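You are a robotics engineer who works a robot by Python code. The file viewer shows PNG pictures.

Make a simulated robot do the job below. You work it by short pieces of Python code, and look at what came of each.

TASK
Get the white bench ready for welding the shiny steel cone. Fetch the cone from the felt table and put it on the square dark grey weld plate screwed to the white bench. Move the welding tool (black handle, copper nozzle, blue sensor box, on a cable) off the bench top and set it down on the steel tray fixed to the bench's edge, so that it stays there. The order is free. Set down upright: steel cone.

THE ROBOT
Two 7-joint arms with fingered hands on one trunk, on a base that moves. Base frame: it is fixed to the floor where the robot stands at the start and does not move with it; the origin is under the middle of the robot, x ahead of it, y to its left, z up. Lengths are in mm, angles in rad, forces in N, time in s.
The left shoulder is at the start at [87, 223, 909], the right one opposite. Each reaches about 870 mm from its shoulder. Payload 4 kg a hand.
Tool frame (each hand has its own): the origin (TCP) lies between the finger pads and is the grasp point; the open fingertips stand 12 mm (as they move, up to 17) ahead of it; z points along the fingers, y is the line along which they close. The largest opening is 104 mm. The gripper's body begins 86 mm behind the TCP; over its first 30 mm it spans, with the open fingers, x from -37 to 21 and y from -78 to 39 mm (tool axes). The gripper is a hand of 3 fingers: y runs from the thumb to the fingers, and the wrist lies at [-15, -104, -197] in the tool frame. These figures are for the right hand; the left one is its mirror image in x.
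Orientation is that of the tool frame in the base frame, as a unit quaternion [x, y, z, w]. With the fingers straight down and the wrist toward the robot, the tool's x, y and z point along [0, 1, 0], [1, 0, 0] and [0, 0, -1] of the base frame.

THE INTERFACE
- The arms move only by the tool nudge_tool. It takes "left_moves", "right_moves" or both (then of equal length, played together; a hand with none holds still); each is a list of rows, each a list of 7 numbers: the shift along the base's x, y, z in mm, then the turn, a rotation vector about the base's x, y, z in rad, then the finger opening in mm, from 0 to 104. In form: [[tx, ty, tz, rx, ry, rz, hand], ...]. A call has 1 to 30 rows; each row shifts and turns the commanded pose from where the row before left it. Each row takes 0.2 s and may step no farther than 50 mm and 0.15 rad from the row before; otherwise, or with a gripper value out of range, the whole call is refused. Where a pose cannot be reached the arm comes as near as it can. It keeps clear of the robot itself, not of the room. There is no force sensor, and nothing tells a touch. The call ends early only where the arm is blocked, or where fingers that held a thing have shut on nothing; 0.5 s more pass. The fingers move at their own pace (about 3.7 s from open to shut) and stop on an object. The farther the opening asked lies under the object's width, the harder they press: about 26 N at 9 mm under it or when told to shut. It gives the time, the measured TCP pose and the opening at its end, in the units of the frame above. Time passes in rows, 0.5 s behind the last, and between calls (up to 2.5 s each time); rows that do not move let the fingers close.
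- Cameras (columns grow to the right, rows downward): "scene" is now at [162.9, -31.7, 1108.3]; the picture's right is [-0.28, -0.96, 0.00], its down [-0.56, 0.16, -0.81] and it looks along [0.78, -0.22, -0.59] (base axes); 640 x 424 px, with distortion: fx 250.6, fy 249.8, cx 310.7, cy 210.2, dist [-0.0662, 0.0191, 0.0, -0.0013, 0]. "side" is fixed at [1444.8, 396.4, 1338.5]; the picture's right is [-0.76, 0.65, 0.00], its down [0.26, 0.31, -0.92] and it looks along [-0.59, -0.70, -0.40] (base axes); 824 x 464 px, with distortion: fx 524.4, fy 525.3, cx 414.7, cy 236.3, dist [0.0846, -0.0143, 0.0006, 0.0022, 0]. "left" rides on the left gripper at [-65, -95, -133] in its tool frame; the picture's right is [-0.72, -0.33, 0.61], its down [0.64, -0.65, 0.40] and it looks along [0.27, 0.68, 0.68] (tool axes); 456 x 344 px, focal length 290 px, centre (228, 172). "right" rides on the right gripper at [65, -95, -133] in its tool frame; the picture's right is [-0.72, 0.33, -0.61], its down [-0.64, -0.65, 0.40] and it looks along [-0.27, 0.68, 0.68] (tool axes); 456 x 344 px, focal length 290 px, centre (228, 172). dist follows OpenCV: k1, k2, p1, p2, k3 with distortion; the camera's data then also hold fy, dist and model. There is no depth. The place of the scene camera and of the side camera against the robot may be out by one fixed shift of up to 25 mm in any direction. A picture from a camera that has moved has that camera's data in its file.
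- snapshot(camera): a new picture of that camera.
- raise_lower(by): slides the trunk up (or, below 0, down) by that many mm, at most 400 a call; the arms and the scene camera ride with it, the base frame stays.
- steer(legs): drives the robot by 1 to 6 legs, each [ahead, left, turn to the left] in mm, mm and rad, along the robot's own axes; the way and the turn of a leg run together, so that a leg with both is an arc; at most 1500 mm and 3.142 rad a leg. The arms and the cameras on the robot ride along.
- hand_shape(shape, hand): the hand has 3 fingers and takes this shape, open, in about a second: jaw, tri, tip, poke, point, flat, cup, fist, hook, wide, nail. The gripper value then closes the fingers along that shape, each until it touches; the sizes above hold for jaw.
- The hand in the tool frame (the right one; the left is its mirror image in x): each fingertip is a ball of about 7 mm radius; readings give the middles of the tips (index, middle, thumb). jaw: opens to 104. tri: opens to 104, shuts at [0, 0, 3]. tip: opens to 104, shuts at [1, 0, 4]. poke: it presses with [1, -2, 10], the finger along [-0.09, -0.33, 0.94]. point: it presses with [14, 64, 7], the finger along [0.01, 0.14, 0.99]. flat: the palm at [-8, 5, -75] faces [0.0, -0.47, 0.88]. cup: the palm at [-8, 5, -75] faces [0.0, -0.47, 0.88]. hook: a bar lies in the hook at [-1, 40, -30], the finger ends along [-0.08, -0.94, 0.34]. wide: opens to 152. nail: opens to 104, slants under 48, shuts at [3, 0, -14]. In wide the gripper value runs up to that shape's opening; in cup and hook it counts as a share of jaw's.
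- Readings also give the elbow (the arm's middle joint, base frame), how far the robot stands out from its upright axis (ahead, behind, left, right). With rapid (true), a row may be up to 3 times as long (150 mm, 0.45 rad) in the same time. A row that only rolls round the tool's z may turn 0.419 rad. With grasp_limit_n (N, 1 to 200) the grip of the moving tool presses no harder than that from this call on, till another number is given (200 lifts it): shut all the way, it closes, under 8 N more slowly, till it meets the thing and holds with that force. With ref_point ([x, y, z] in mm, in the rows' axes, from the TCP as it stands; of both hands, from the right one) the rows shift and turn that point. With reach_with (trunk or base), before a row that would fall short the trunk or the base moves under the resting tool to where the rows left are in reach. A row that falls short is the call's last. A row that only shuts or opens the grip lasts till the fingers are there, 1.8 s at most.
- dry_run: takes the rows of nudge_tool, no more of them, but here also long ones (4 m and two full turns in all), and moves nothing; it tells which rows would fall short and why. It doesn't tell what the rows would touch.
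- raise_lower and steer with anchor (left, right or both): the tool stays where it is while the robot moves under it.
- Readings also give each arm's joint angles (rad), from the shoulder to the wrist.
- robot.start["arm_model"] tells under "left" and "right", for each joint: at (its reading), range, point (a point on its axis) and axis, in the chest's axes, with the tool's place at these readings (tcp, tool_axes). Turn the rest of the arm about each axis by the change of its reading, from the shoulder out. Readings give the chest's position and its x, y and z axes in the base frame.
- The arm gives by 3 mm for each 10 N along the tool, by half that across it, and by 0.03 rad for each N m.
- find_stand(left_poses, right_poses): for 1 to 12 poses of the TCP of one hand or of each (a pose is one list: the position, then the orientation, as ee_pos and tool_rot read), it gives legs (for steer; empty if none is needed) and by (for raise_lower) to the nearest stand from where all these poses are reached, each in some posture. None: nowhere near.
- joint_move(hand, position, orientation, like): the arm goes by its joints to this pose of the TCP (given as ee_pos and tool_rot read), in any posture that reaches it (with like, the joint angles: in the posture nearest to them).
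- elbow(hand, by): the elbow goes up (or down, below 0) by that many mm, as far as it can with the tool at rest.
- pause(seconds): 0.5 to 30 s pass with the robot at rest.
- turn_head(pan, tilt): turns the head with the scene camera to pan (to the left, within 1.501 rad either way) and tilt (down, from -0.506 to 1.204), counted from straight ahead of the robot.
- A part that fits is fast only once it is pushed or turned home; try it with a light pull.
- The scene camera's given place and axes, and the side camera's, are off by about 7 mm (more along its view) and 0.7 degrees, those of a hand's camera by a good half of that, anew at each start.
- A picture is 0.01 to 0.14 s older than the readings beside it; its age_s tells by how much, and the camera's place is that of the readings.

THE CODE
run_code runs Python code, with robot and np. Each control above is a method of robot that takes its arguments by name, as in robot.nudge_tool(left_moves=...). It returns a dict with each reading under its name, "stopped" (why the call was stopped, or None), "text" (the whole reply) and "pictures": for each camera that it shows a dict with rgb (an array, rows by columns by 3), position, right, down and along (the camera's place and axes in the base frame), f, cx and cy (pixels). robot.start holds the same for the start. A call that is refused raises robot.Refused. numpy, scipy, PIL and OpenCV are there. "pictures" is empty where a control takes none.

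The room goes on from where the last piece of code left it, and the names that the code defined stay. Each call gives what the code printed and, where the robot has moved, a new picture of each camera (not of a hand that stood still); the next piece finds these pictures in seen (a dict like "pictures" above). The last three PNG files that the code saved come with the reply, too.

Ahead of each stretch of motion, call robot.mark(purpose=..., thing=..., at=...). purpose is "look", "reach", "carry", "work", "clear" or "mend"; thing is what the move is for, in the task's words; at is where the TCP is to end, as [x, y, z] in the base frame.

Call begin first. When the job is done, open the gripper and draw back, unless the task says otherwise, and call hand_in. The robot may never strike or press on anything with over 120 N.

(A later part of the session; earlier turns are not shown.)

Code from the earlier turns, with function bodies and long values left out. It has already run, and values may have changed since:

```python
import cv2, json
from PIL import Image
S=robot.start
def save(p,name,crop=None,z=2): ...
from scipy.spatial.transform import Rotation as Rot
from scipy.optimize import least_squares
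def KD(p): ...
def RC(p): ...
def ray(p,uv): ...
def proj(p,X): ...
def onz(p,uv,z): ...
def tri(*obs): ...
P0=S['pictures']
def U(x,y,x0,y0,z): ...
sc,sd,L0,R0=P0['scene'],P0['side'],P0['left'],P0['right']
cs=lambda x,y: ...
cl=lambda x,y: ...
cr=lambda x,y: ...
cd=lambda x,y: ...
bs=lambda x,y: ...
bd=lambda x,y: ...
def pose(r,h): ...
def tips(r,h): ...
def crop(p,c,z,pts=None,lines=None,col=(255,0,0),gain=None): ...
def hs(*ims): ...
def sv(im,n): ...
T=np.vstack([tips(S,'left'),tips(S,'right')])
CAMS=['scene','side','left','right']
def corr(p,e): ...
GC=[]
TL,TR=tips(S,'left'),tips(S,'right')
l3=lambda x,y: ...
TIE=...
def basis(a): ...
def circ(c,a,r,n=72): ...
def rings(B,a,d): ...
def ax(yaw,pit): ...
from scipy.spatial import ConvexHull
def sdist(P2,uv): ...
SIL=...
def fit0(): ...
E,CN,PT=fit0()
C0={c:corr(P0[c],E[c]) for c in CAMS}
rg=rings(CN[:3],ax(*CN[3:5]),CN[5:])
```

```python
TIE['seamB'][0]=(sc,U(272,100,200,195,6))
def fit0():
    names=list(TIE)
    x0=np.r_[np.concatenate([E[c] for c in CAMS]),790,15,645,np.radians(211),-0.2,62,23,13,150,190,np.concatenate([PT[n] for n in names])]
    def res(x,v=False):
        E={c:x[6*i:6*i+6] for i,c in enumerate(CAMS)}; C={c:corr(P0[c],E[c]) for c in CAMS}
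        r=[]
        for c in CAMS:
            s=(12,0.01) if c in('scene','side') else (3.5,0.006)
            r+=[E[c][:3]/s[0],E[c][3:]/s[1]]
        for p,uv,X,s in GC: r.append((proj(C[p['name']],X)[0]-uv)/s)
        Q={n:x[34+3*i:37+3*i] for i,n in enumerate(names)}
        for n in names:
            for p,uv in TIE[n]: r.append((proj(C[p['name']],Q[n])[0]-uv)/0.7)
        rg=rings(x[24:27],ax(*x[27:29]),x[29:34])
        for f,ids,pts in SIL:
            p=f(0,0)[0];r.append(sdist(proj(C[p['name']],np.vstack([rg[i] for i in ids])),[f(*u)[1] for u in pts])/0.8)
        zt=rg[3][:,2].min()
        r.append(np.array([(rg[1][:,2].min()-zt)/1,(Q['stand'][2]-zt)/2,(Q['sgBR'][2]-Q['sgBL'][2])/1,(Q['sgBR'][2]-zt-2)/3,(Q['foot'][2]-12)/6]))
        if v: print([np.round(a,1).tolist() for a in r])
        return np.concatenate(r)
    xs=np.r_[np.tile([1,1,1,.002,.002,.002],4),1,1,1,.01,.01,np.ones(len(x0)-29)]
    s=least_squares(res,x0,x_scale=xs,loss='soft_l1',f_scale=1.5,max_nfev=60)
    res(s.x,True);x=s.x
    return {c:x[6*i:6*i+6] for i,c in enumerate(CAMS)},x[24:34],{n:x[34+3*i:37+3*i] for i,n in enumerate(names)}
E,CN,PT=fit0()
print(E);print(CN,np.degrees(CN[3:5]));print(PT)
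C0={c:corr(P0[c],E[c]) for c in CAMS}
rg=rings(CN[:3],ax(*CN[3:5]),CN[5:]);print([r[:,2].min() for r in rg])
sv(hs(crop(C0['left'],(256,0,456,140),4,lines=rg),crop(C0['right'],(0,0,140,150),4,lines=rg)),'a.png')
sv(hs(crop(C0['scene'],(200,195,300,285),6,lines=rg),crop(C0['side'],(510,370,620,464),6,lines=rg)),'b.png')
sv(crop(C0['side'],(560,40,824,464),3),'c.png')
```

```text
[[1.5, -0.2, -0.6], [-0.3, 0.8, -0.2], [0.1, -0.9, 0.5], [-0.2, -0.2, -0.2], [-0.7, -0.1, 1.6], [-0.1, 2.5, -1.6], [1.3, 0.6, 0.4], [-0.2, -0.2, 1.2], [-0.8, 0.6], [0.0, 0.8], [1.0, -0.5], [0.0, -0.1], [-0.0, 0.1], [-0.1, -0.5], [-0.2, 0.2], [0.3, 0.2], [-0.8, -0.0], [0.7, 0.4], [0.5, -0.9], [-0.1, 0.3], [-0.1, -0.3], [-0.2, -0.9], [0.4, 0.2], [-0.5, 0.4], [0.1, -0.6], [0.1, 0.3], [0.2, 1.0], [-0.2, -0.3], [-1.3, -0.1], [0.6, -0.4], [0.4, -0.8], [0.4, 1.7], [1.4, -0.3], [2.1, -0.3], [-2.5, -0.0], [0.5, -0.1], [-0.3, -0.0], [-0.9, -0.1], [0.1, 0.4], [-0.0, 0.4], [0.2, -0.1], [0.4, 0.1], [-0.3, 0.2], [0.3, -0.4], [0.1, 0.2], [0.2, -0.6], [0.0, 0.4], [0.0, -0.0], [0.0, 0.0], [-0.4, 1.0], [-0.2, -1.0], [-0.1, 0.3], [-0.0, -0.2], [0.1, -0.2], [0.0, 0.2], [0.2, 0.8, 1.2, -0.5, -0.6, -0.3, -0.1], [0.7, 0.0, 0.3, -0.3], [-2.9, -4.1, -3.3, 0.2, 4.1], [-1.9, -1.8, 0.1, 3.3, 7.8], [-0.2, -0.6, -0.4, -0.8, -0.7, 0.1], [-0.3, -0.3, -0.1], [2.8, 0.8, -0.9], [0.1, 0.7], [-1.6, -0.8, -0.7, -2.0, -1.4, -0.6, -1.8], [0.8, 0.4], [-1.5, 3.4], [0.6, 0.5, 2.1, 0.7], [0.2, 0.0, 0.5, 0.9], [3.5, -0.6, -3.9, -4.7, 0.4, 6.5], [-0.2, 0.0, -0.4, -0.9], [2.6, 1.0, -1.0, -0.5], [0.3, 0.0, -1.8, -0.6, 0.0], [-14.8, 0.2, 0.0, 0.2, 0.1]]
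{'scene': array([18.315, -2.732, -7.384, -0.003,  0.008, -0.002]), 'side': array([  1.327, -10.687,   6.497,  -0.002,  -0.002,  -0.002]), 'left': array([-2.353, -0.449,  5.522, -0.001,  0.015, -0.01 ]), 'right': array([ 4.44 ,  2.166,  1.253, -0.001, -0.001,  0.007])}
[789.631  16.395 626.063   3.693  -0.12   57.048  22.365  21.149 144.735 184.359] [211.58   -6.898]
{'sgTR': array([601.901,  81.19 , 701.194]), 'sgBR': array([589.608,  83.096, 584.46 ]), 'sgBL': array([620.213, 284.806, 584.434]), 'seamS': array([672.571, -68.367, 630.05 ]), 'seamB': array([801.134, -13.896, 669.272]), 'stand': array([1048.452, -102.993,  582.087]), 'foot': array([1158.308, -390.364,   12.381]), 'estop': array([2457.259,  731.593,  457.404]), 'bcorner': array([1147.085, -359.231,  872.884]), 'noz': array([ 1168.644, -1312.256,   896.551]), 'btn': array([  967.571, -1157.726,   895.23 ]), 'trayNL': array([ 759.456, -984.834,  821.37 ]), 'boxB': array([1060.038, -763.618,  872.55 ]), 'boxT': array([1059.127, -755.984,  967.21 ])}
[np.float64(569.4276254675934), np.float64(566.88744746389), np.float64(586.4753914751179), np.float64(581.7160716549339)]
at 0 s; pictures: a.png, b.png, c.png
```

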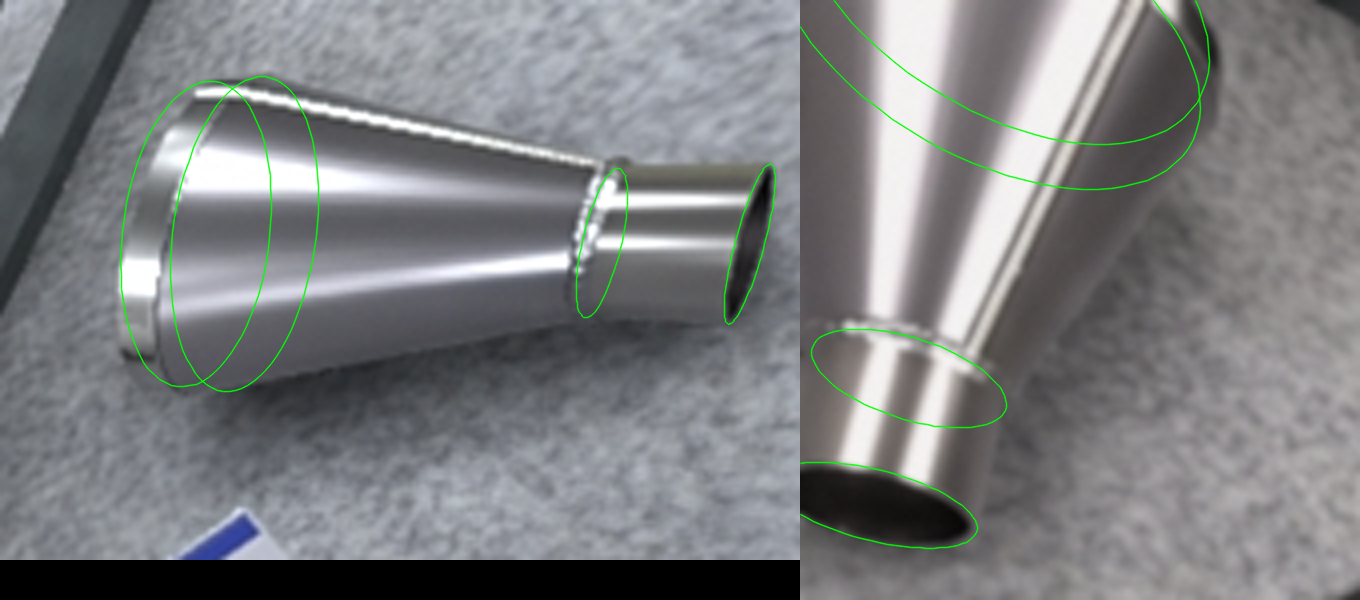

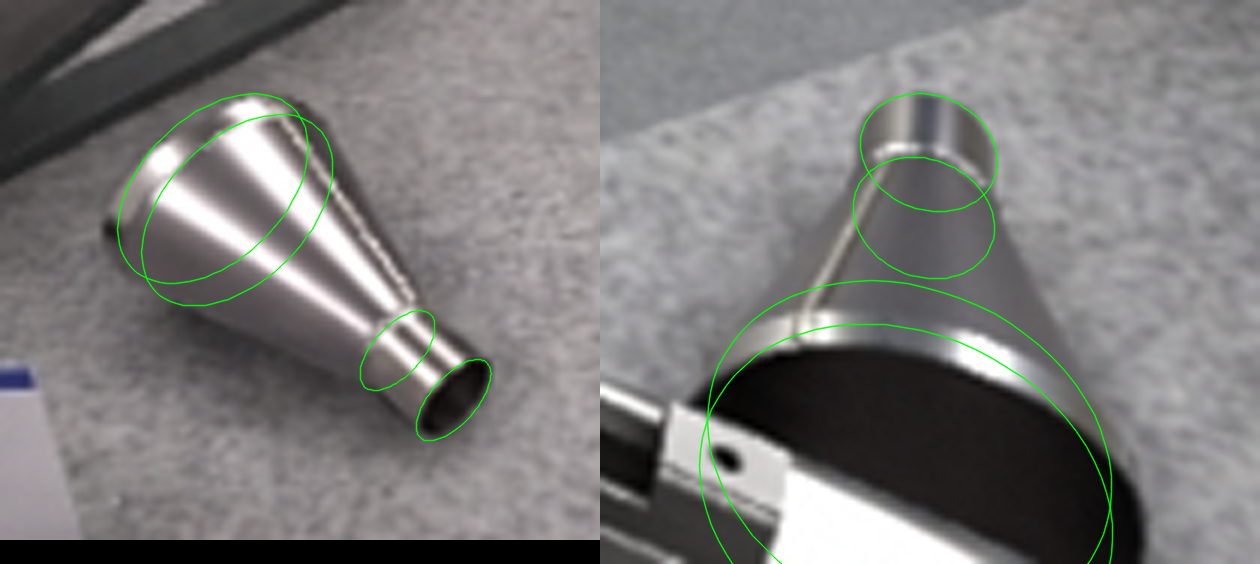

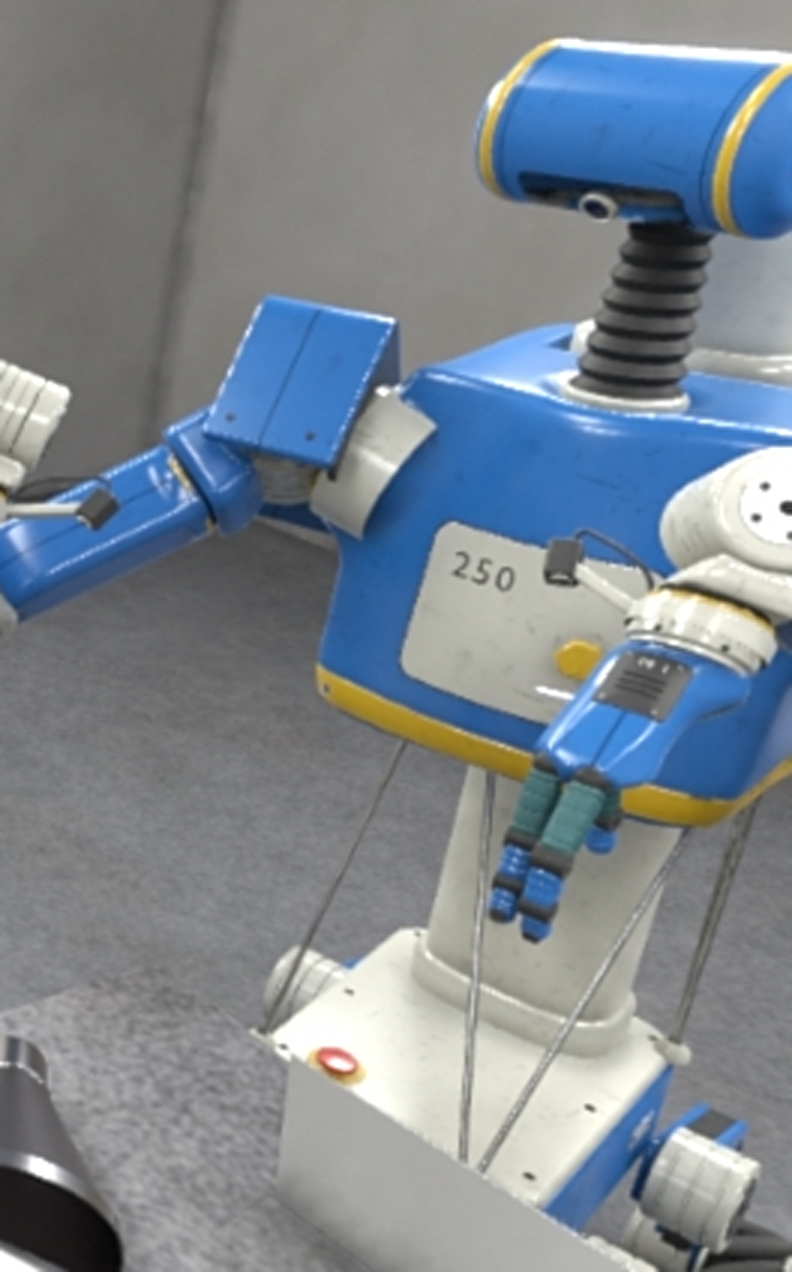

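```python
def ell(c,a,ra,rb,roll,n=72):
    u,v=basis(a);u,v=u*np.cos(roll)+v*np.sin(roll),v*np.cos(roll)-u*np.sin(roll)
    t=np.linspace(0,2*np.pi,n+1);return c+ra*np.outer(np.cos(t),u)+rb*np.outer(np.sin(t),v)
def rings(B,a,d):
    Ra,r,h1,h2,h3,Rb,roll=d
    return [ell(B,a,Ra,Rb,roll),ell(B+a*h1,a,Ra,Rb,roll),circ(B+a*h2,a,r),circ(B+a*h3,a,r)]
def fit0():
    names=list(TIE)
    x0=np.r_[np.concatenate([E[c] for c in CAMS]),790,15,628,np.radians(211),-0.13,66,23,13,145,185,45,0,np.concatenate([PT[n] for n in names])]
    def res(x,v=False):
        E={c:x[6*i:6*i+6] for i,c in enumerate(CAMS)}; C={c:corr(P0[c],E[c]) for c in CAMS}
        r=[]
        for c in CAMS:
            s=(12,0.01) if c in('scene','side') else (3.5,0.006)
            r+=[E[c][:3]/s[0],E[c][3:]/s[1]]
        for p,uv,X,s in GC: r.append((proj(C[p['name']],X)[0]-uv)/s)
        r.append((proj(C['side'],C['scene']['position'])[0]-U(596,206,560,40,3))/2)
        Q={n:x[36+3*i:39+3*i] for i,n in enumerate(names)}
        for n in names:
            for p,uv in TIE[n]: r.append((proj(C[p['name']],Q[n])[0]-uv)/0.7)
        rg=rings(x[24:27],ax(*x[27:29]),x[29:36])
        for f,ids,pts in SIL:
            p=f(0,0)[0];r.append(sdist(proj(C[p['name']],np.vstack([rg[i] for i in ids])),[f(*u)[1] for u in pts])/0.8)
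        zt=rg[3][:,2].min()
        r.append(np.array([(rg[1][:,2].min()-zt)/1,(Q['stand'][2]-zt)/2,(Q['sgBR'][2]-Q['sgBL'][2])/1,(Q['sgBR'][2]-zt-2)/3,(Q['foot'][2]-12)/6]))
        if v: print([np.round(a,1).tolist() for a in r])
        return np.concatenate(r)
    xs=np.r_[np.tile([1,1,1,.002,.002,.002],4),1,1,1,.01,.01,np.ones(6),.02,np.ones(len(x0)-36)]
    s=least_squares(res,x0,x_scale=xs,loss='soft_l1',f_scale=1.5,max_nfev=60)
    res(s.x,True);x=s.x
    return {c:x[6*i:6*i+6] for i,c in enumerate(CAMS)},x[24:36],{n:x[36+3*i:39+3*i] for i,n in enumerate(names)}
E,CN,PT=fit0()
print(E);print(CN,np.degrees(CN[3:5]));print(PT)
C0={c:corr(P0[c],E[c]) for c in CAMS}
rg=rings(CN[:3],ax(*CN[3:5]),CN[5:]);print([r[:,2].min() for r in rg])
sv(hs(crop(C0['left'],(256,0,456,140),4,lines=rg),crop(C0['right'],(0,0,140,150),4,lines=rg)),'a.png')
sv(hs(crop(C0['scene'],(200,195,300,285),6,lines=rg),crop(C0['side'],(510,370,620,464),6,lines=rg)),'b.png')
zb=PT['bcorner'][2];zt=rg[3][:,2].min()
Z=lambda o,z:onz(C0[o[0]['name']],o[1],z)
print('bench R corner',Z(bs(1130,404),zb),'edge',Z(bd(893,470),zb),'right edge',Z(bd(200,284),zb),Z(bd(430,263),zb),'left edge',Z(bd(610,955),zb))
print('plate',[Z(bd(*u),zb+10) for u in [(425,488),(445,385),(700,360),(640,458)]],[Z(bs(*u),zb+10) for u in [(748,368),(680,340)]])
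ztr=PT['trayNL'][2]
print('tray',[Z(bd(*u),ztr) for u in [(1160,396),(1048,243),(897,432)]],[Z(bs(*u),ztr) for u in [(762,455),(880,513),(1155,455)]])
print('table',[onz(C0['scene'],uv,zt) for uv in [(302,335),(35,334),(304,179)]],'stand low',Z(cs(277,522),zt))
```

```text
[[1.3, -0.4, -0.7], [0.1, 0.3, 0.0], [0.7, -0.8, 0.4], [-0.4, 0.5, -0.3], [-1.1, -0.3, 2.2], [0.2, 1.2, -1.1], [1.2, 0.4, 0.3], [0.6, -0.2, 0.8], [-0.5, 0.6], [0.2, 0.7], [1.6, -0.3], [0.0, -0.1], [-0.0, 0.1], [-0.1, -0.3], [-0.1, 0.3], [0.4, 0.2], [-0.5, 0.0], [0.7, 0.4], [0.4, -0.9], [0.4, 0.3], [-0.1, -0.3], [-0.4, -0.9], [0.5, 0.1], [-0.4, 0.2], [-8.0, 3.5], [0.2, -0.8], [0.1, 0.3], [0.3, 0.6], [-0.2, -0.2], [-0.9, -0.1], [0.5, -0.3], [0.3, -1.2], [0.5, 1.6], [1.2, -0.2], [1.8, -0.3], [-3.0, 0.0], [0.4, -0.0], [-0.4, -0.1], [-0.6, -0.4], [-0.1, 0.4], [-0.3, 0.2], [0.2, 0.1], [0.1, 0.0], [-0.1, 0.1], [0.2, -0.4], [0.1, 0.2], [0.2, -0.6], [0.0, 0.4], [-0.0, 0.1], [-0.0, -0.1], [-0.5, 1.2], [-0.2, -1.3], [-0.1, 0.3], [-0.0, -0.2], [0.1, -0.3], [0.0, 0.2], [-0.6, 0.2, 0.8, -0.3, 0.3, 0.4, 0.5], [0.5, -0.1, 0.5, -0.1], [-0.1, 0.2, -0.9, -0.1, -0.1], [0.1, -0.2, -0.2, -0.3, 0.4], [-0.1, -0.2, 0.3, -0.4, -0.2, 0.7], [-0.3, -0.1, -0.0], [0.8, 0.2, -0.3], [0.7, 0.9], [-1.0, -0.3, -0.7, -2.1, -0.8, -0.2, -1.7], [0.6, 0.2], [-0.6, 1.0], [0.1, -1.1, 1.2, -1.2], [0.3, -0.2, 0.2, 0.5], [-0.3, -0.1, 0.5, -0.3, -0.1, 0.5], [-0.2, 0.4, -1.5, -1.3], [-0.7, 1.3, 1.1, 1.1], [-0.1, 0.5, -1.1, -0.7, -0.2], [0.1, 0.1, 0.0, 0.2, 0.1]]
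{'scene': array([15.28 , -4.539, -8.225,  0.001,  0.003,  0.   ]), 'side': array([ 8.995, -9.343,  4.843, -0.004,  0.005, -0.003]), 'left': array([-3.896, -0.883,  7.618,  0.001,  0.007, -0.007]), 'right': array([ 4.168,  1.283,  1.124,  0.004, -0.001,  0.005])}
[788.218  18.098 629.555   3.706  -0.136  64.019  22.259  17.323 145.097 184.748  45.153   0.026] [212.329  -7.8  ]
{'sgTR': array([601.821,  81.131, 700.968]), 'sgBR': array([588.761,  82.331, 585.083]), 'sgBL': array([618.316, 282.399, 585.053]), 'seamS': array([672.633, -68.673, 629.923]), 'seamB': array([799.946, -13.577, 668.775]), 'stand': array([1045.075, -105.516,  582.665]), 'foot': array([1153.8  , -393.24 ,   12.324]), 'estop': array([2574.443,  765.714,  412.952]), 'bcorner': array([1146.298, -359.971,  871.581]), 'noz': array([ 1173.027, -1322.653,   897.064]), 'btn': array([  970.144, -1165.416,   895.923]), 'trayNL': array([ 760.68 , -991.001,  821.713]), 'boxB': array([1061.349, -766.731,  872.425]), 'boxT': array([1060.376, -758.36 ,  967.618])}
[np.float64(584.8344042711149), np.float64(582.4832359654764), np.float64(587.8086990025225), np.float64(582.4272196691235)]
bench R corner [  857.596 -1442.469   871.581] edge [1016.698 -834.052  871.581] right edge [ 1260.635 -1551.608   871.581] [ 1116.619 -1511.096   871.581] left edge [1297.66  -400.195  871.581]
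plate [array([1239.524, -952.747,  881.581]), array([ 1186.239, -1145.468,   881.581]), array([ 1044.204, -1094.692,   881.581]), array([1132.297, -925.075,  881.581])] [array([ 1041.501, -1105.508,   881.581]), array([ 1183.319, -1147.167,   881.581])]
tray [array([ 764.208, -983.56 ,  821.713]), array([  639.791, -1435.722,   821.713]), array([  942.04 , -1034.013,   821.713])] [array([  933.15 , -1039.48 ,   821.713]), array([  767.248, -1000.78 ,   821.713]), array([  833.593, -1489.096,   821.713])]
table [array([ 423.32 , -101.517,  582.427]), array([577.661, 473.418, 582.427]), array([1096.345, -281.297,  582.427])] stand low [830.478 230.558 582.427]
at 0 s; pictures: a.png, b.png
```

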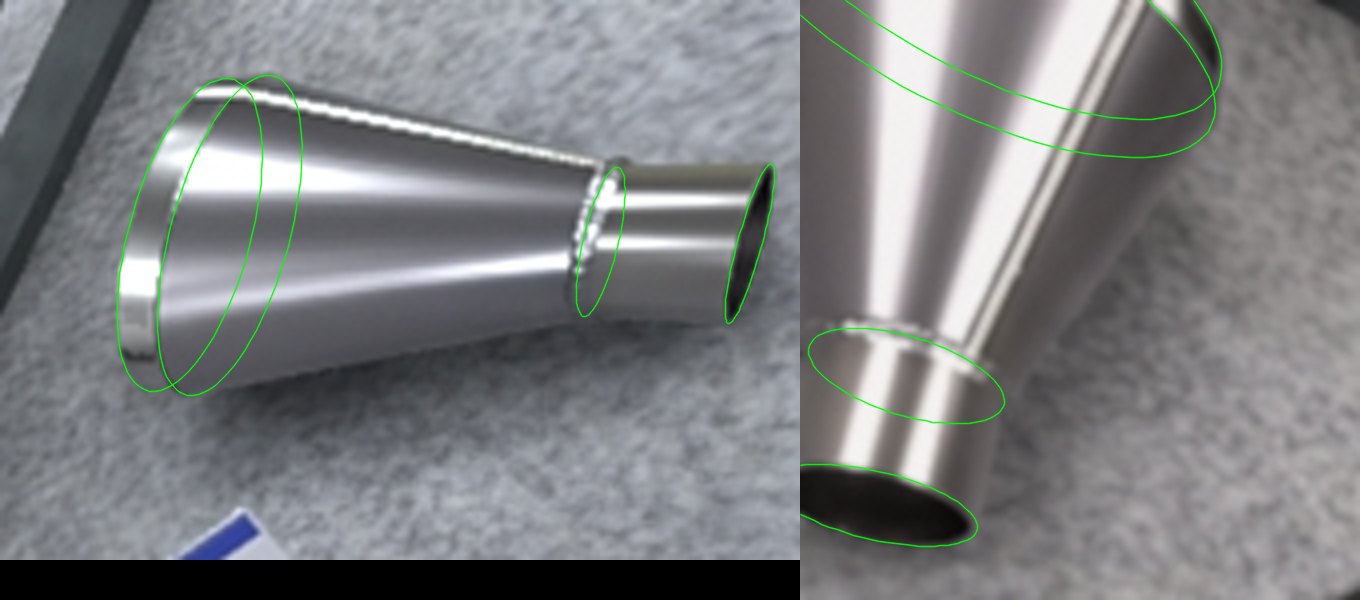

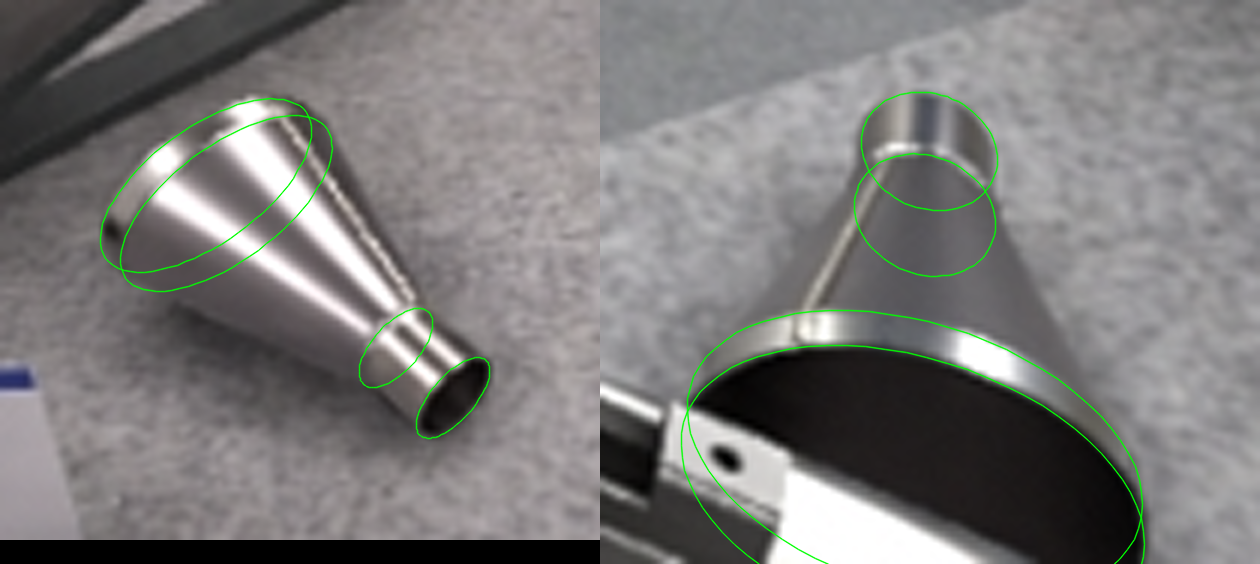

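```python
from scipy.spatial.transform import Slerp, RotationSpline
from scipy.interpolate import CubicSpline, PchipInterpolator
def frame(y,z):
    z=np.array(z,float)/np.linalg.norm(z);y=np.array(y,float);y-=z*(y@z);y/=np.linalg.norm(y)
    return Rot.from_matrix(np.c_[np.cross(y,z),y,z])
def rows_of(p0,R0,poses,g):
    g=np.broadcast_to(g,len(poses));out=[]
    for (p,R),gi in zip(poses,g):
        out.append([*map(float,p-p0),*map(float,(R*R0.inv()).as_rotvec()),float(gi)]);p0,R0=p,R
    return out
def ease(n,k=.6):
    t=np.arange(1,n+1)/n;return (1-k)*t+k*(3*t*t-2*t**3)
def bez(P,s):
    P=[np.array(p,float) for p in P]
    while len(P)>1: P=[a+(b-a)*s for a,b in zip(P,P[1:])]
    return P[0]
def path(P,Ra,Rb,n,k=.6):
    w=(Rb*Ra.inv()).as_rotvec()
    return [(bez(P,s),Rot.from_rotvec(w*s)*Ra) for s in ease(n,k)]
def lim(rows):
    a=np.array(rows);return len(a),np.linalg.norm(a[:,:3],axis=1).max().round(1),np.linalg.norm(a[:,3:6],axis=1).max().round(3)
B=CN[:3];a=ax(*CN[3:5]);hd=-np.array([a[0],a[1],0]);hd/=np.linalg.norm(hd)
phi=np.radians(45)
yg=np.array([hd[1],-hd[0],0]);zg=hd*np.sin(phi)+np.array([0,0,-np.cos(phi)])
Rg=frame(yg,zg);neck=B+a*163
pg=neck-Rg.apply([1.5,0,0.5]);ppre=pg-55*zg+[0,0,8]
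print(neck,pg,ppre)
p,R=pose(S,'left')
ps1=path([p,p+[50,-130,-20],ppre-40*zg,ppre],R,Rg,12)
r1=rows_of(p,R,ps1,np.linspace(100,80,12));print(lim(r1))
ps2=path([ppre,pg],Rg,Rg,2)
def liftpath(pg,Rg,B,a,n=24,yawT=110,pend=(520,200,890)):
    pts=np.vstack(rings(B,a,CN[5:])[:2]);loc=Rg.inv().apply(pts-pg)
    w=np.cross(a,[0,0,1.]);ang=np.arccos(a[2]);w/=np.linalg.norm(w);out=[]
    sm=lambda t:(lambda t:3*t*t-2*t**3)(np.clip(t,0,1))
    for t in np.arange(1,n+1)/n:
        tp=np.clip(t/0.72,0,1);sp=.5*tp+.5*sm(tp)
        ty=np.clip((t-.25)/.75,0,1);sy=.4*ty+.6*sm(ty)
        Rr=Rot.from_rotvec([0,0,np.radians(yawT)*sy])*Rot.from_rotvec(w*ang*sp)*Rg
        zc=zt-Rr.apply(loc)[:,2].min()
        q=pg.copy();q[2]=zc+2*sm(t*4)
        q[2]+=(pend[2]-q[2])*sm((t-.35)/.55)
        q[0]+=(pend[0]-pg[0])*sm((t-.35)/.65);q[1]+=(pend[1]-pg[1])*sm((t-.58)/.42)
        out.append((q,Rr))
    return out,loc
ps3,loc=liftpath(pg,Rg,B,a)
print(lim(rows_of(pg,Rg,ps3,0)))
for q,Rr in ps3:
    X=q+Rr.apply(loc);print(q.round(),X.min(0).round(),X.max(0).round(),(q+Rr.apply([15,-104,-197])).round())
print(robot.dry_run(left_moves=rows_of(p,R,ps1[2::3]+ps2+ps3,80))['text'])
```

```text
[651.759 -68.265 607.432] [650.564 -69.021 606.725] [617.701 -89.819 653.616]
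(12, np.float64(43.2), np.float64(0.135))
(24, np.float64(42.8), np.float64(0.17))
[651. -69. 616.] [740. -45. 583.] [823.  73. 674.] [494. -45. 773.]
[651. -69. 627.] [741. -44. 583.] [824.  73. 673.] [504. -39. 792.]
[651. -69. 641.] [740. -45. 583.] [824.  73. 675.] [516. -31. 815.]
[651. -69. 657.] [738. -46. 584.] [822.  72. 676.] [531. -22. 839.]
[651. -69. 673.] [734. -48. 584.] [820.  70. 676.] [547. -11. 863.]
[651. -69. 689.] [728. -51. 584.] [816.  67. 674.] [566.   0. 884.]
[651. -69. 704.] [714. -48. 584.] [809.  67. 671.] [581.   9. 902.]
[651. -69. 718.] [696. -46. 584.] [799.  67. 667.] [594.  19. 915.]
[650. -69. 731.] [676. -44. 585.] [786.  65. 663.] [603.  31. 925.]
[647. -69. 746.] [652. -45. 591.] [768.  60. 661.] [605.  44. 934.]
[641. -69. 762.] [626. -49. 599.] [747.  52. 662.] [599.  57. 941.]
[633. -69. 777.] [601. -57. 610.] [725.  42. 665.] [584.  69. 946.]
[623. -69. 792.] [577. -66. 622.] [703.  29. 669.] [562.  78. 949.]
[612. -69. 807.] [555. -78. 637.] [683.  15. 675.] [535.  83. 951.]
[600. -60. 822.] [537. -82. 653.] [665.  10. 683.] [503.  92. 953.]
[588. -39. 837.] [523. -73. 669.] [651.  19. 693.] [470. 108. 956.]
[575.  -9. 851.] [512. -53. 686.] [638.  40. 704.] [437. 128. 960.]
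[563.  28. 864.] [501. -20. 700.] [625.  76. 717.] [407. 146. 971.]
[552.  67. 876.] [491.  17. 711.] [611. 118. 729.] [382. 166. 983.]
[541. 107. 884.] [483.  55. 720.] [599. 159. 737.] [362. 185. 991.]
[533. 143. 889.] [476.  89. 725.] [589. 197. 742.] [346. 203. 996.]
[526. 172. 890.] [471. 117. 726.] [580. 229. 743.] [335. 216. 997.]
[522. 193. 890.] [468. 136. 726.] [575. 250. 743.] [328. 222. 997.]
[520. 200. 890.] [467. 142. 726.] [572. 258. 743.] [325. 219. 997.]
every row is in reach
left fingertips at the last pose, as now bent (base frame): [[560.0, 242.0, 894.0], [553.0, 249.0, 880.0], [485.0, 152.0, 889.0]]
at 0 s; pictures: scene, side
```

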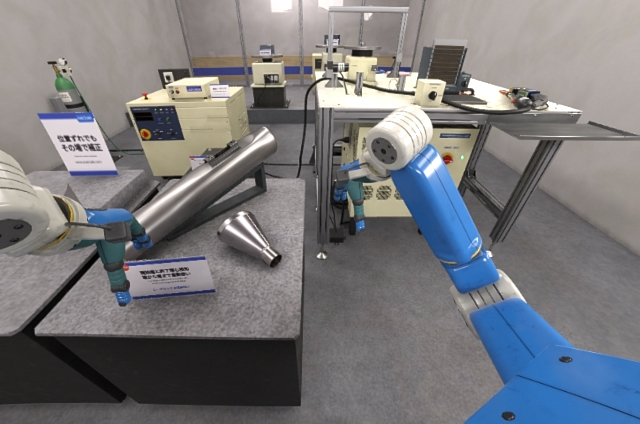

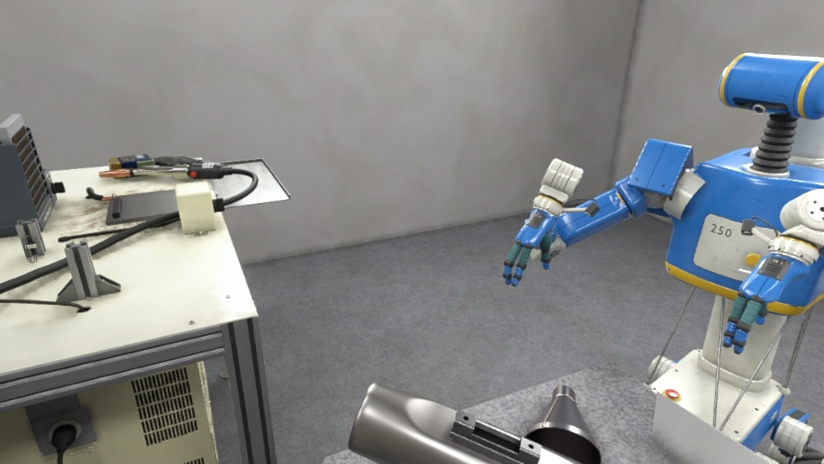

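```python
robot.mark(purpose="reach",thing="steel cone",at=pg.tolist())
r=robot.nudge_tool(left_moves=r1);print(r['text'])
def snap(c):
    p=robot.snapshot(camera=c)['pictures'][c];p['name']=c;return p
def CC(p): return corr(p,E[p['name']])
P1={c:snap(c) for c in CAMS};S1=r
T=tips(r,'left')
sv(hs(crop(CC(P1['left']),(0,0,456,344),2,T,rg),crop(CC(P1['right']),(0,0,200,344),2,T,rg)),'a.png')
sv(hs(crop(CC(P1['scene']),(200,195,320,315),6,T,rg),crop(CC(P1['side']),(500,330,620,450),6,T,rg)),'b.png')
```

```text
t: 3.5
left_ee_pos: [618.5, -90.3, 653.5]
left_tool_rot: [0.888, 0.257, 0.367, -0.105]
left_grip_width: 77.7
left_shape: jaw
left_fingertips: [[-6.8, 47.3, 4.0], [10.6, 47.5, 4.2], [0.1, -47.5, 3.1]]
left_joint angles: [1.379, 0.415, -1.436, 1.663, 0.407, -1.223, 0.522]
left_elbow: [405.3, 244.4, 862.0]
right_ee_pos: [559.3, -247.8, 794.5]
right_tool_rot: [0.707, 0.707, 0.0, -0.002]
right_grip_width: 103.8
right_shape: jaw
right_fingertips: [[5.9, 58.1, 2.1], [-10.8, 58.5, 4.4], [-0.8, -58.4, 2.5]]
right_joint angles: [0.716, 0.691, -0.047, 2.058, 0.696, -1.976, 0.538]
right_elbow: [300.5, -400.1, 746.0]
left joints allow a turn about the tool's z of: [1.92, -1.92]
trunk travel left (down, up): [-316.0, 624.0]
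robot x, y, heading: [5.1, 1.8, 0.003]
stands out: [663.0, 346.0, 308.0, 477.0]
chest position: [2.5, -0.6, 900.9]
chest axes: [[1.0, 0.0, -0.0028], [0.0, 1.0, 0.0012], [0.0028, -0.0012, 1.0]]
head pan, tilt: [-0.279, 0.625]
at 3 s; pictures: scene, left, side, a.png, b.png
```

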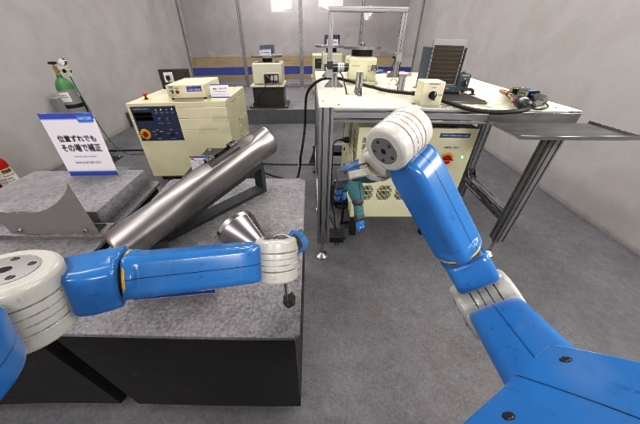

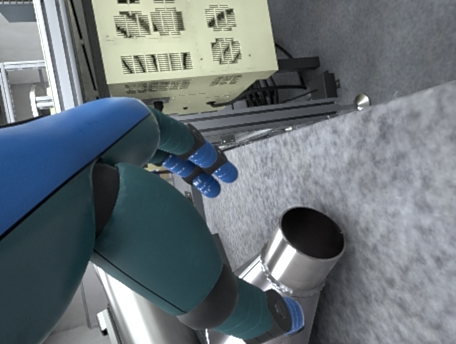

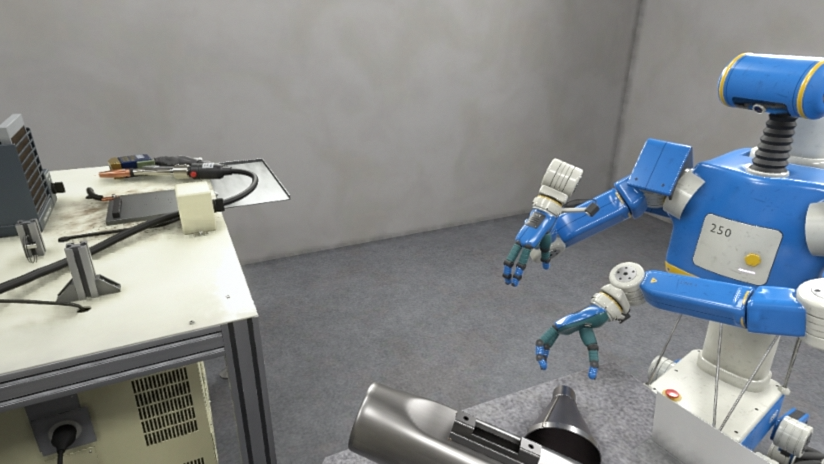

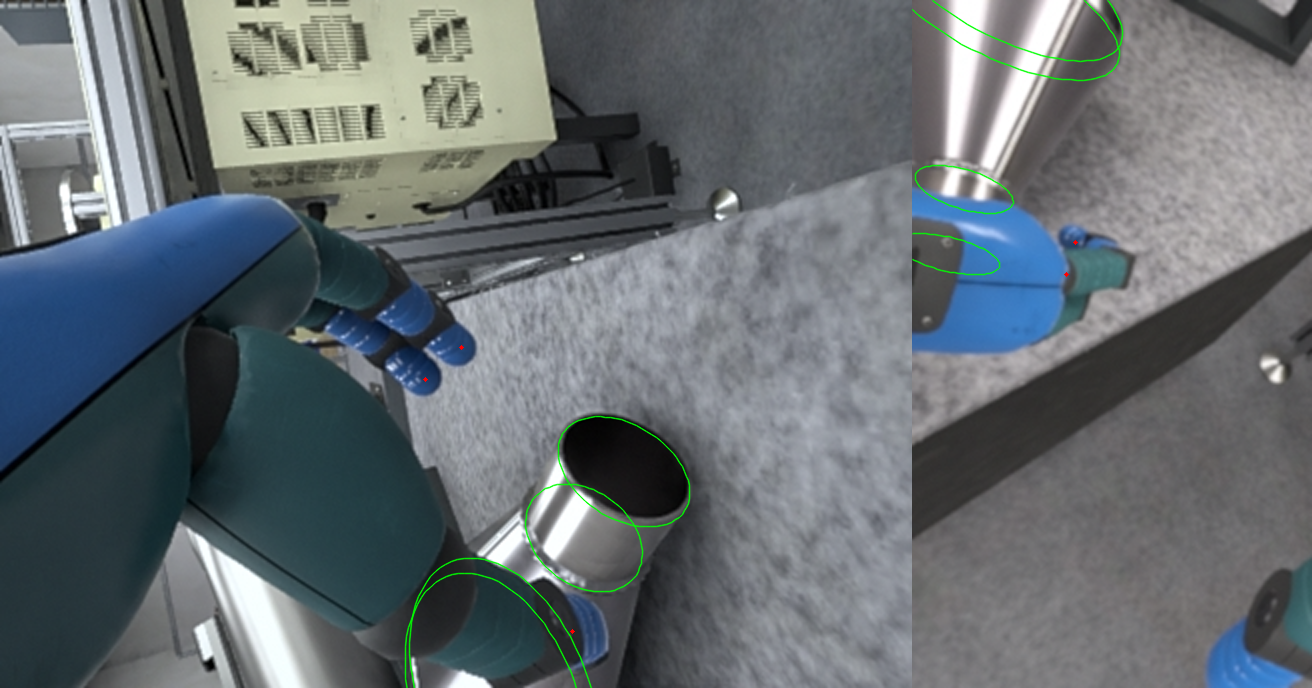

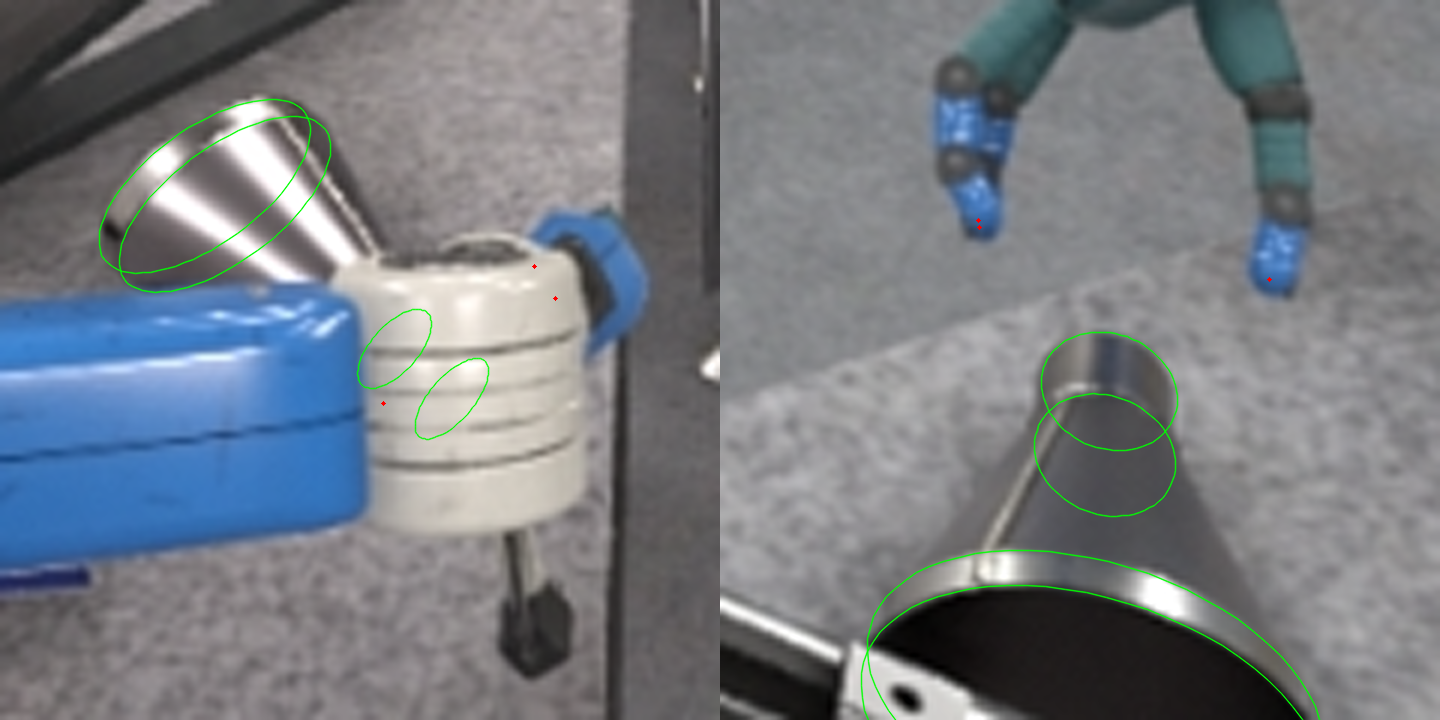

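```python
p,R=pose(r,'left')
pg2=pg+a*1.0
rows=rows_of(p,R,path([p,pg2],R,Rg,4),[76,72,68,64])+[[0,0,0,0,0,0,0]]
r=robot.nudge_tool(left_moves=rows);print(r['text'])
P2={c:snap(c) for c in CAMS};S2=r
T=tips(r,'left')
sv(hs(crop(CC(P2['left']),(100,80,360,344),3,T,rg),crop(CC(P2['side']),(500,330,620,450),6,T,rg)),'a.png')
```

```text
t: 6.3
left_ee_pos: [649.9, -67.9, 605.9]
left_tool_rot: [0.887, 0.256, 0.368, -0.109]
left_grip_width: 37.6
left_shape: jaw
left_fingertips: [[-5.8, 26.5, 3.3], [10.4, 28.2, 3.0], [-0.1, -27.7, 2.4]]
left_joint angles: [1.306, 0.417, -1.475, 1.541, 0.339, -1.089, 0.504]
left_elbow: [397.5, 252.6, 838.9]
right_ee_pos: [559.5, -247.8, 794.4]
right_tool_rot: [0.707, 0.707, 0.0, -0.002]
right_grip_width: 103.8
right_shape: jaw
right_fingertips: [[5.9, 58.1, 2.1], [-10.8, 58.5, 4.4], [-0.8, -58.4, 2.5]]
right_joint angles: [0.716, 0.691, -0.047, 2.058, 0.696, -1.976, 0.538]
right_elbow: [300.5, -400.1, 746.0]
left joints allow a turn about the tool's z of: [1.745, -1.92]
trunk travel left (down, up): [-316.0, 624.0]
robot x, y, heading: [5.1, 1.8, 0.003]
stands out: [688.0, 346.0, 316.0, 477.0]
chest position: [2.8, -0.5, 900.9]
chest axes: [[1.0, 0.0, -0.0031], [0.0, 1.0, 0.0012], [0.0031, -0.0012, 1.0]]
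head pan, tilt: [-0.279, 0.625]
at 6 s; pictures: scene, left, side, a.png
```

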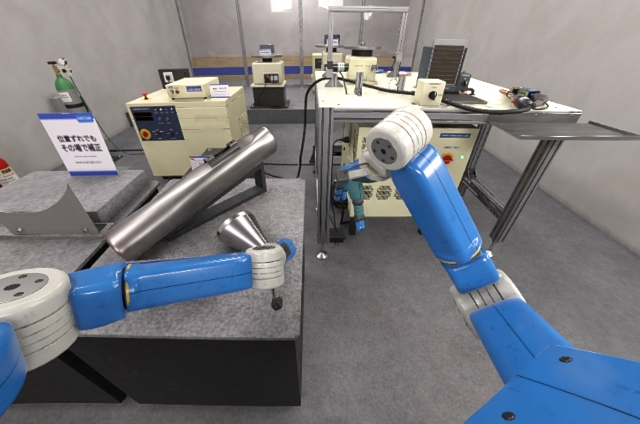

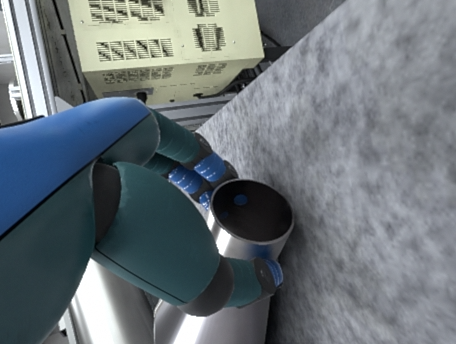

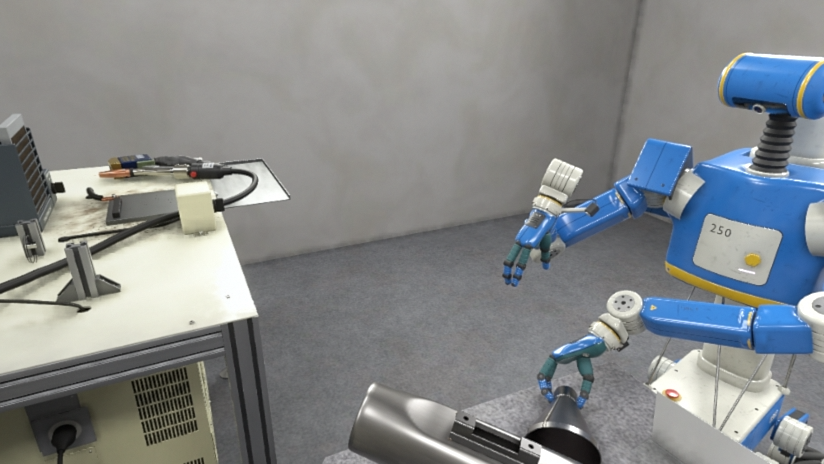

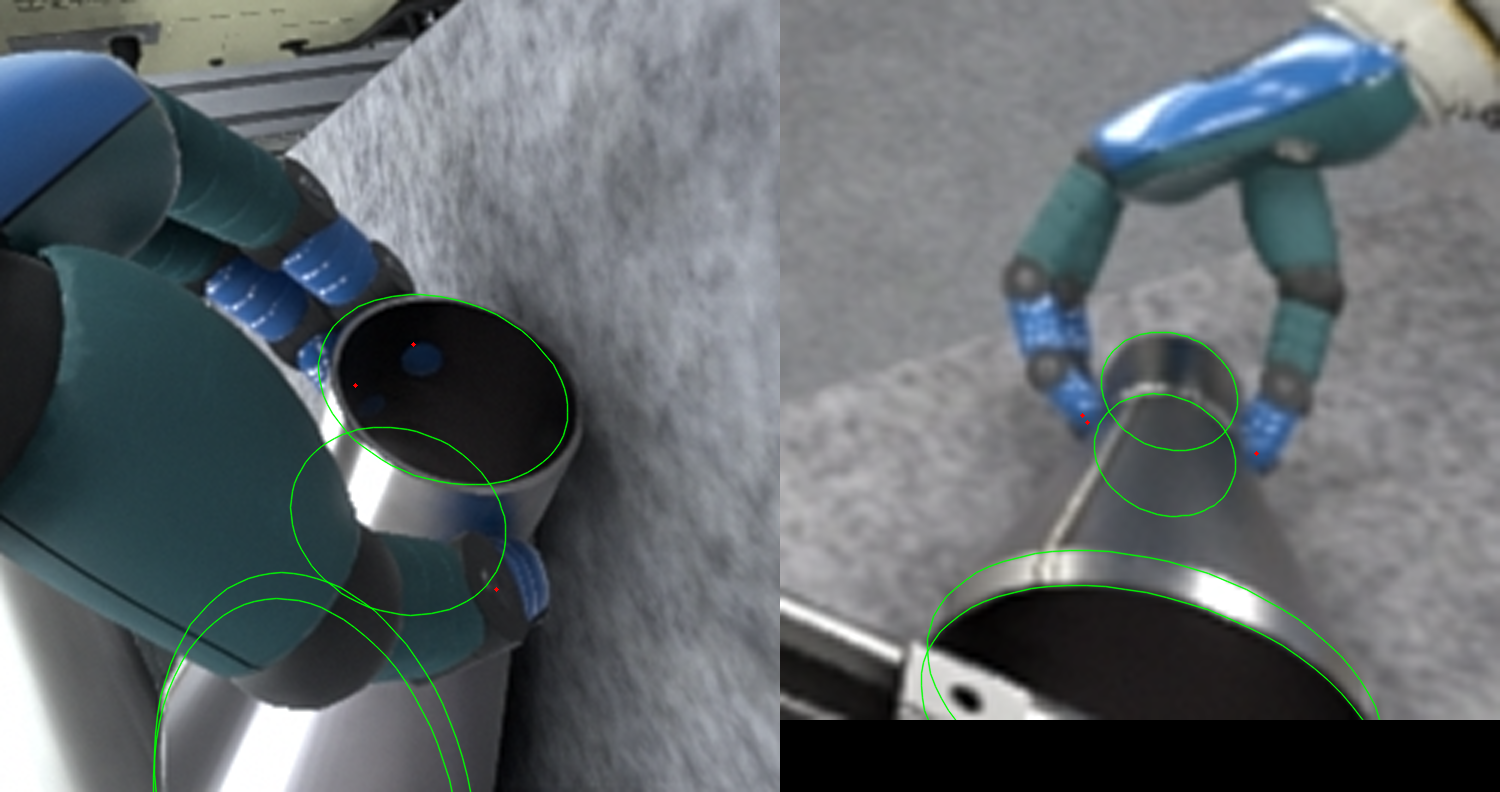

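```python
ps3,loc=liftpath(pg2,Rg,B,a,n=29)
rows=rows_of(pg2,Rg,ps3,0);print(lim(rows))
d=robot.dry_run(left_moves=rows)['text'];print(d)
if d.startswith('every row'):
    robot.mark(purpose="carry",thing="steel cone",at=ps3[-1][0].tolist())
    r=robot.nudge_tool(left_moves=rows);print(r['text'])
    P3={c:snap(c) for c in CAMS};S3=r
    T=tips(r,'left');p,R=pose(r,'left')
    rgl=[Rg.inv().apply(x-pg2) for x in rg]
    rg3=[p+R.apply(x) for x in rgl]
    sv(hs(crop(CC(P3['left']),(100,80,360,344),3,T,rg3),crop(CC(P3['side']),(660,240,824,440),4,T,rg3)),'a.png')
    sv(crop(CC(P3['scene']),(0,100,240,340),4,T,rg3),'b.png')
```

```text
(29, np.float64(35.5), np.float64(0.141))
every row is in reach
left fingertips at the last pose, as now bent (base frame): [[541.0, 218.0, 893.0], [533.0, 225.0, 880.0], [504.0, 178.0, 889.0]]
t: 13.4
left_ee_pos: [518.7, 199.7, 892.0]
left_tool_rot: [0.289, 0.849, -0.145, 0.418]
left_grip_width: 36.0
left_shape: jaw
left_fingertips: [[-4.5, 25.5, 4.2], [10.7, 27.1, 2.7], [-0.8, -26.2, 2.8]]
left_joint angles: [0.791, 1.258, -0.293, 2.513, 0.799, -1.689, 2.337]
left_elbow: [242.8, 502.3, 872.4]
right_ee_pos: [560.8, -245.2, 794.5]
right_tool_rot: [0.707, 0.707, -0.002, -0.002]
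right_grip_width: 103.8
right_shape: jaw
right_fingertips: [[5.9, 58.1, 2.1], [-10.8, 58.5, 4.4], [-0.8, -58.4, 2.5]]
right_joint angles: [0.719, 0.691, -0.045, 2.056, 0.698, -1.977, 0.538]
right_elbow: [302.6, -398.6, 747.2]
left joints allow a turn about the tool's z of: [0.0, -0.698]
trunk travel left (down, up): [-316.0, 624.0]
robot x, y, heading: [5.1, 1.8, 0.003]
stands out: [637.0, 345.0, 574.0, 476.0]
chest position: [2.7, 0.4, 899.3]
chest axes: [[1.0, 0.0, -0.0031], [0.0, 1.0, -0.0005], [0.0031, 0.0005, 1.0]]
head pan, tilt: [-0.279, 0.625]
at 13 s; pictures: scene, left, side, a.png, b.png
```

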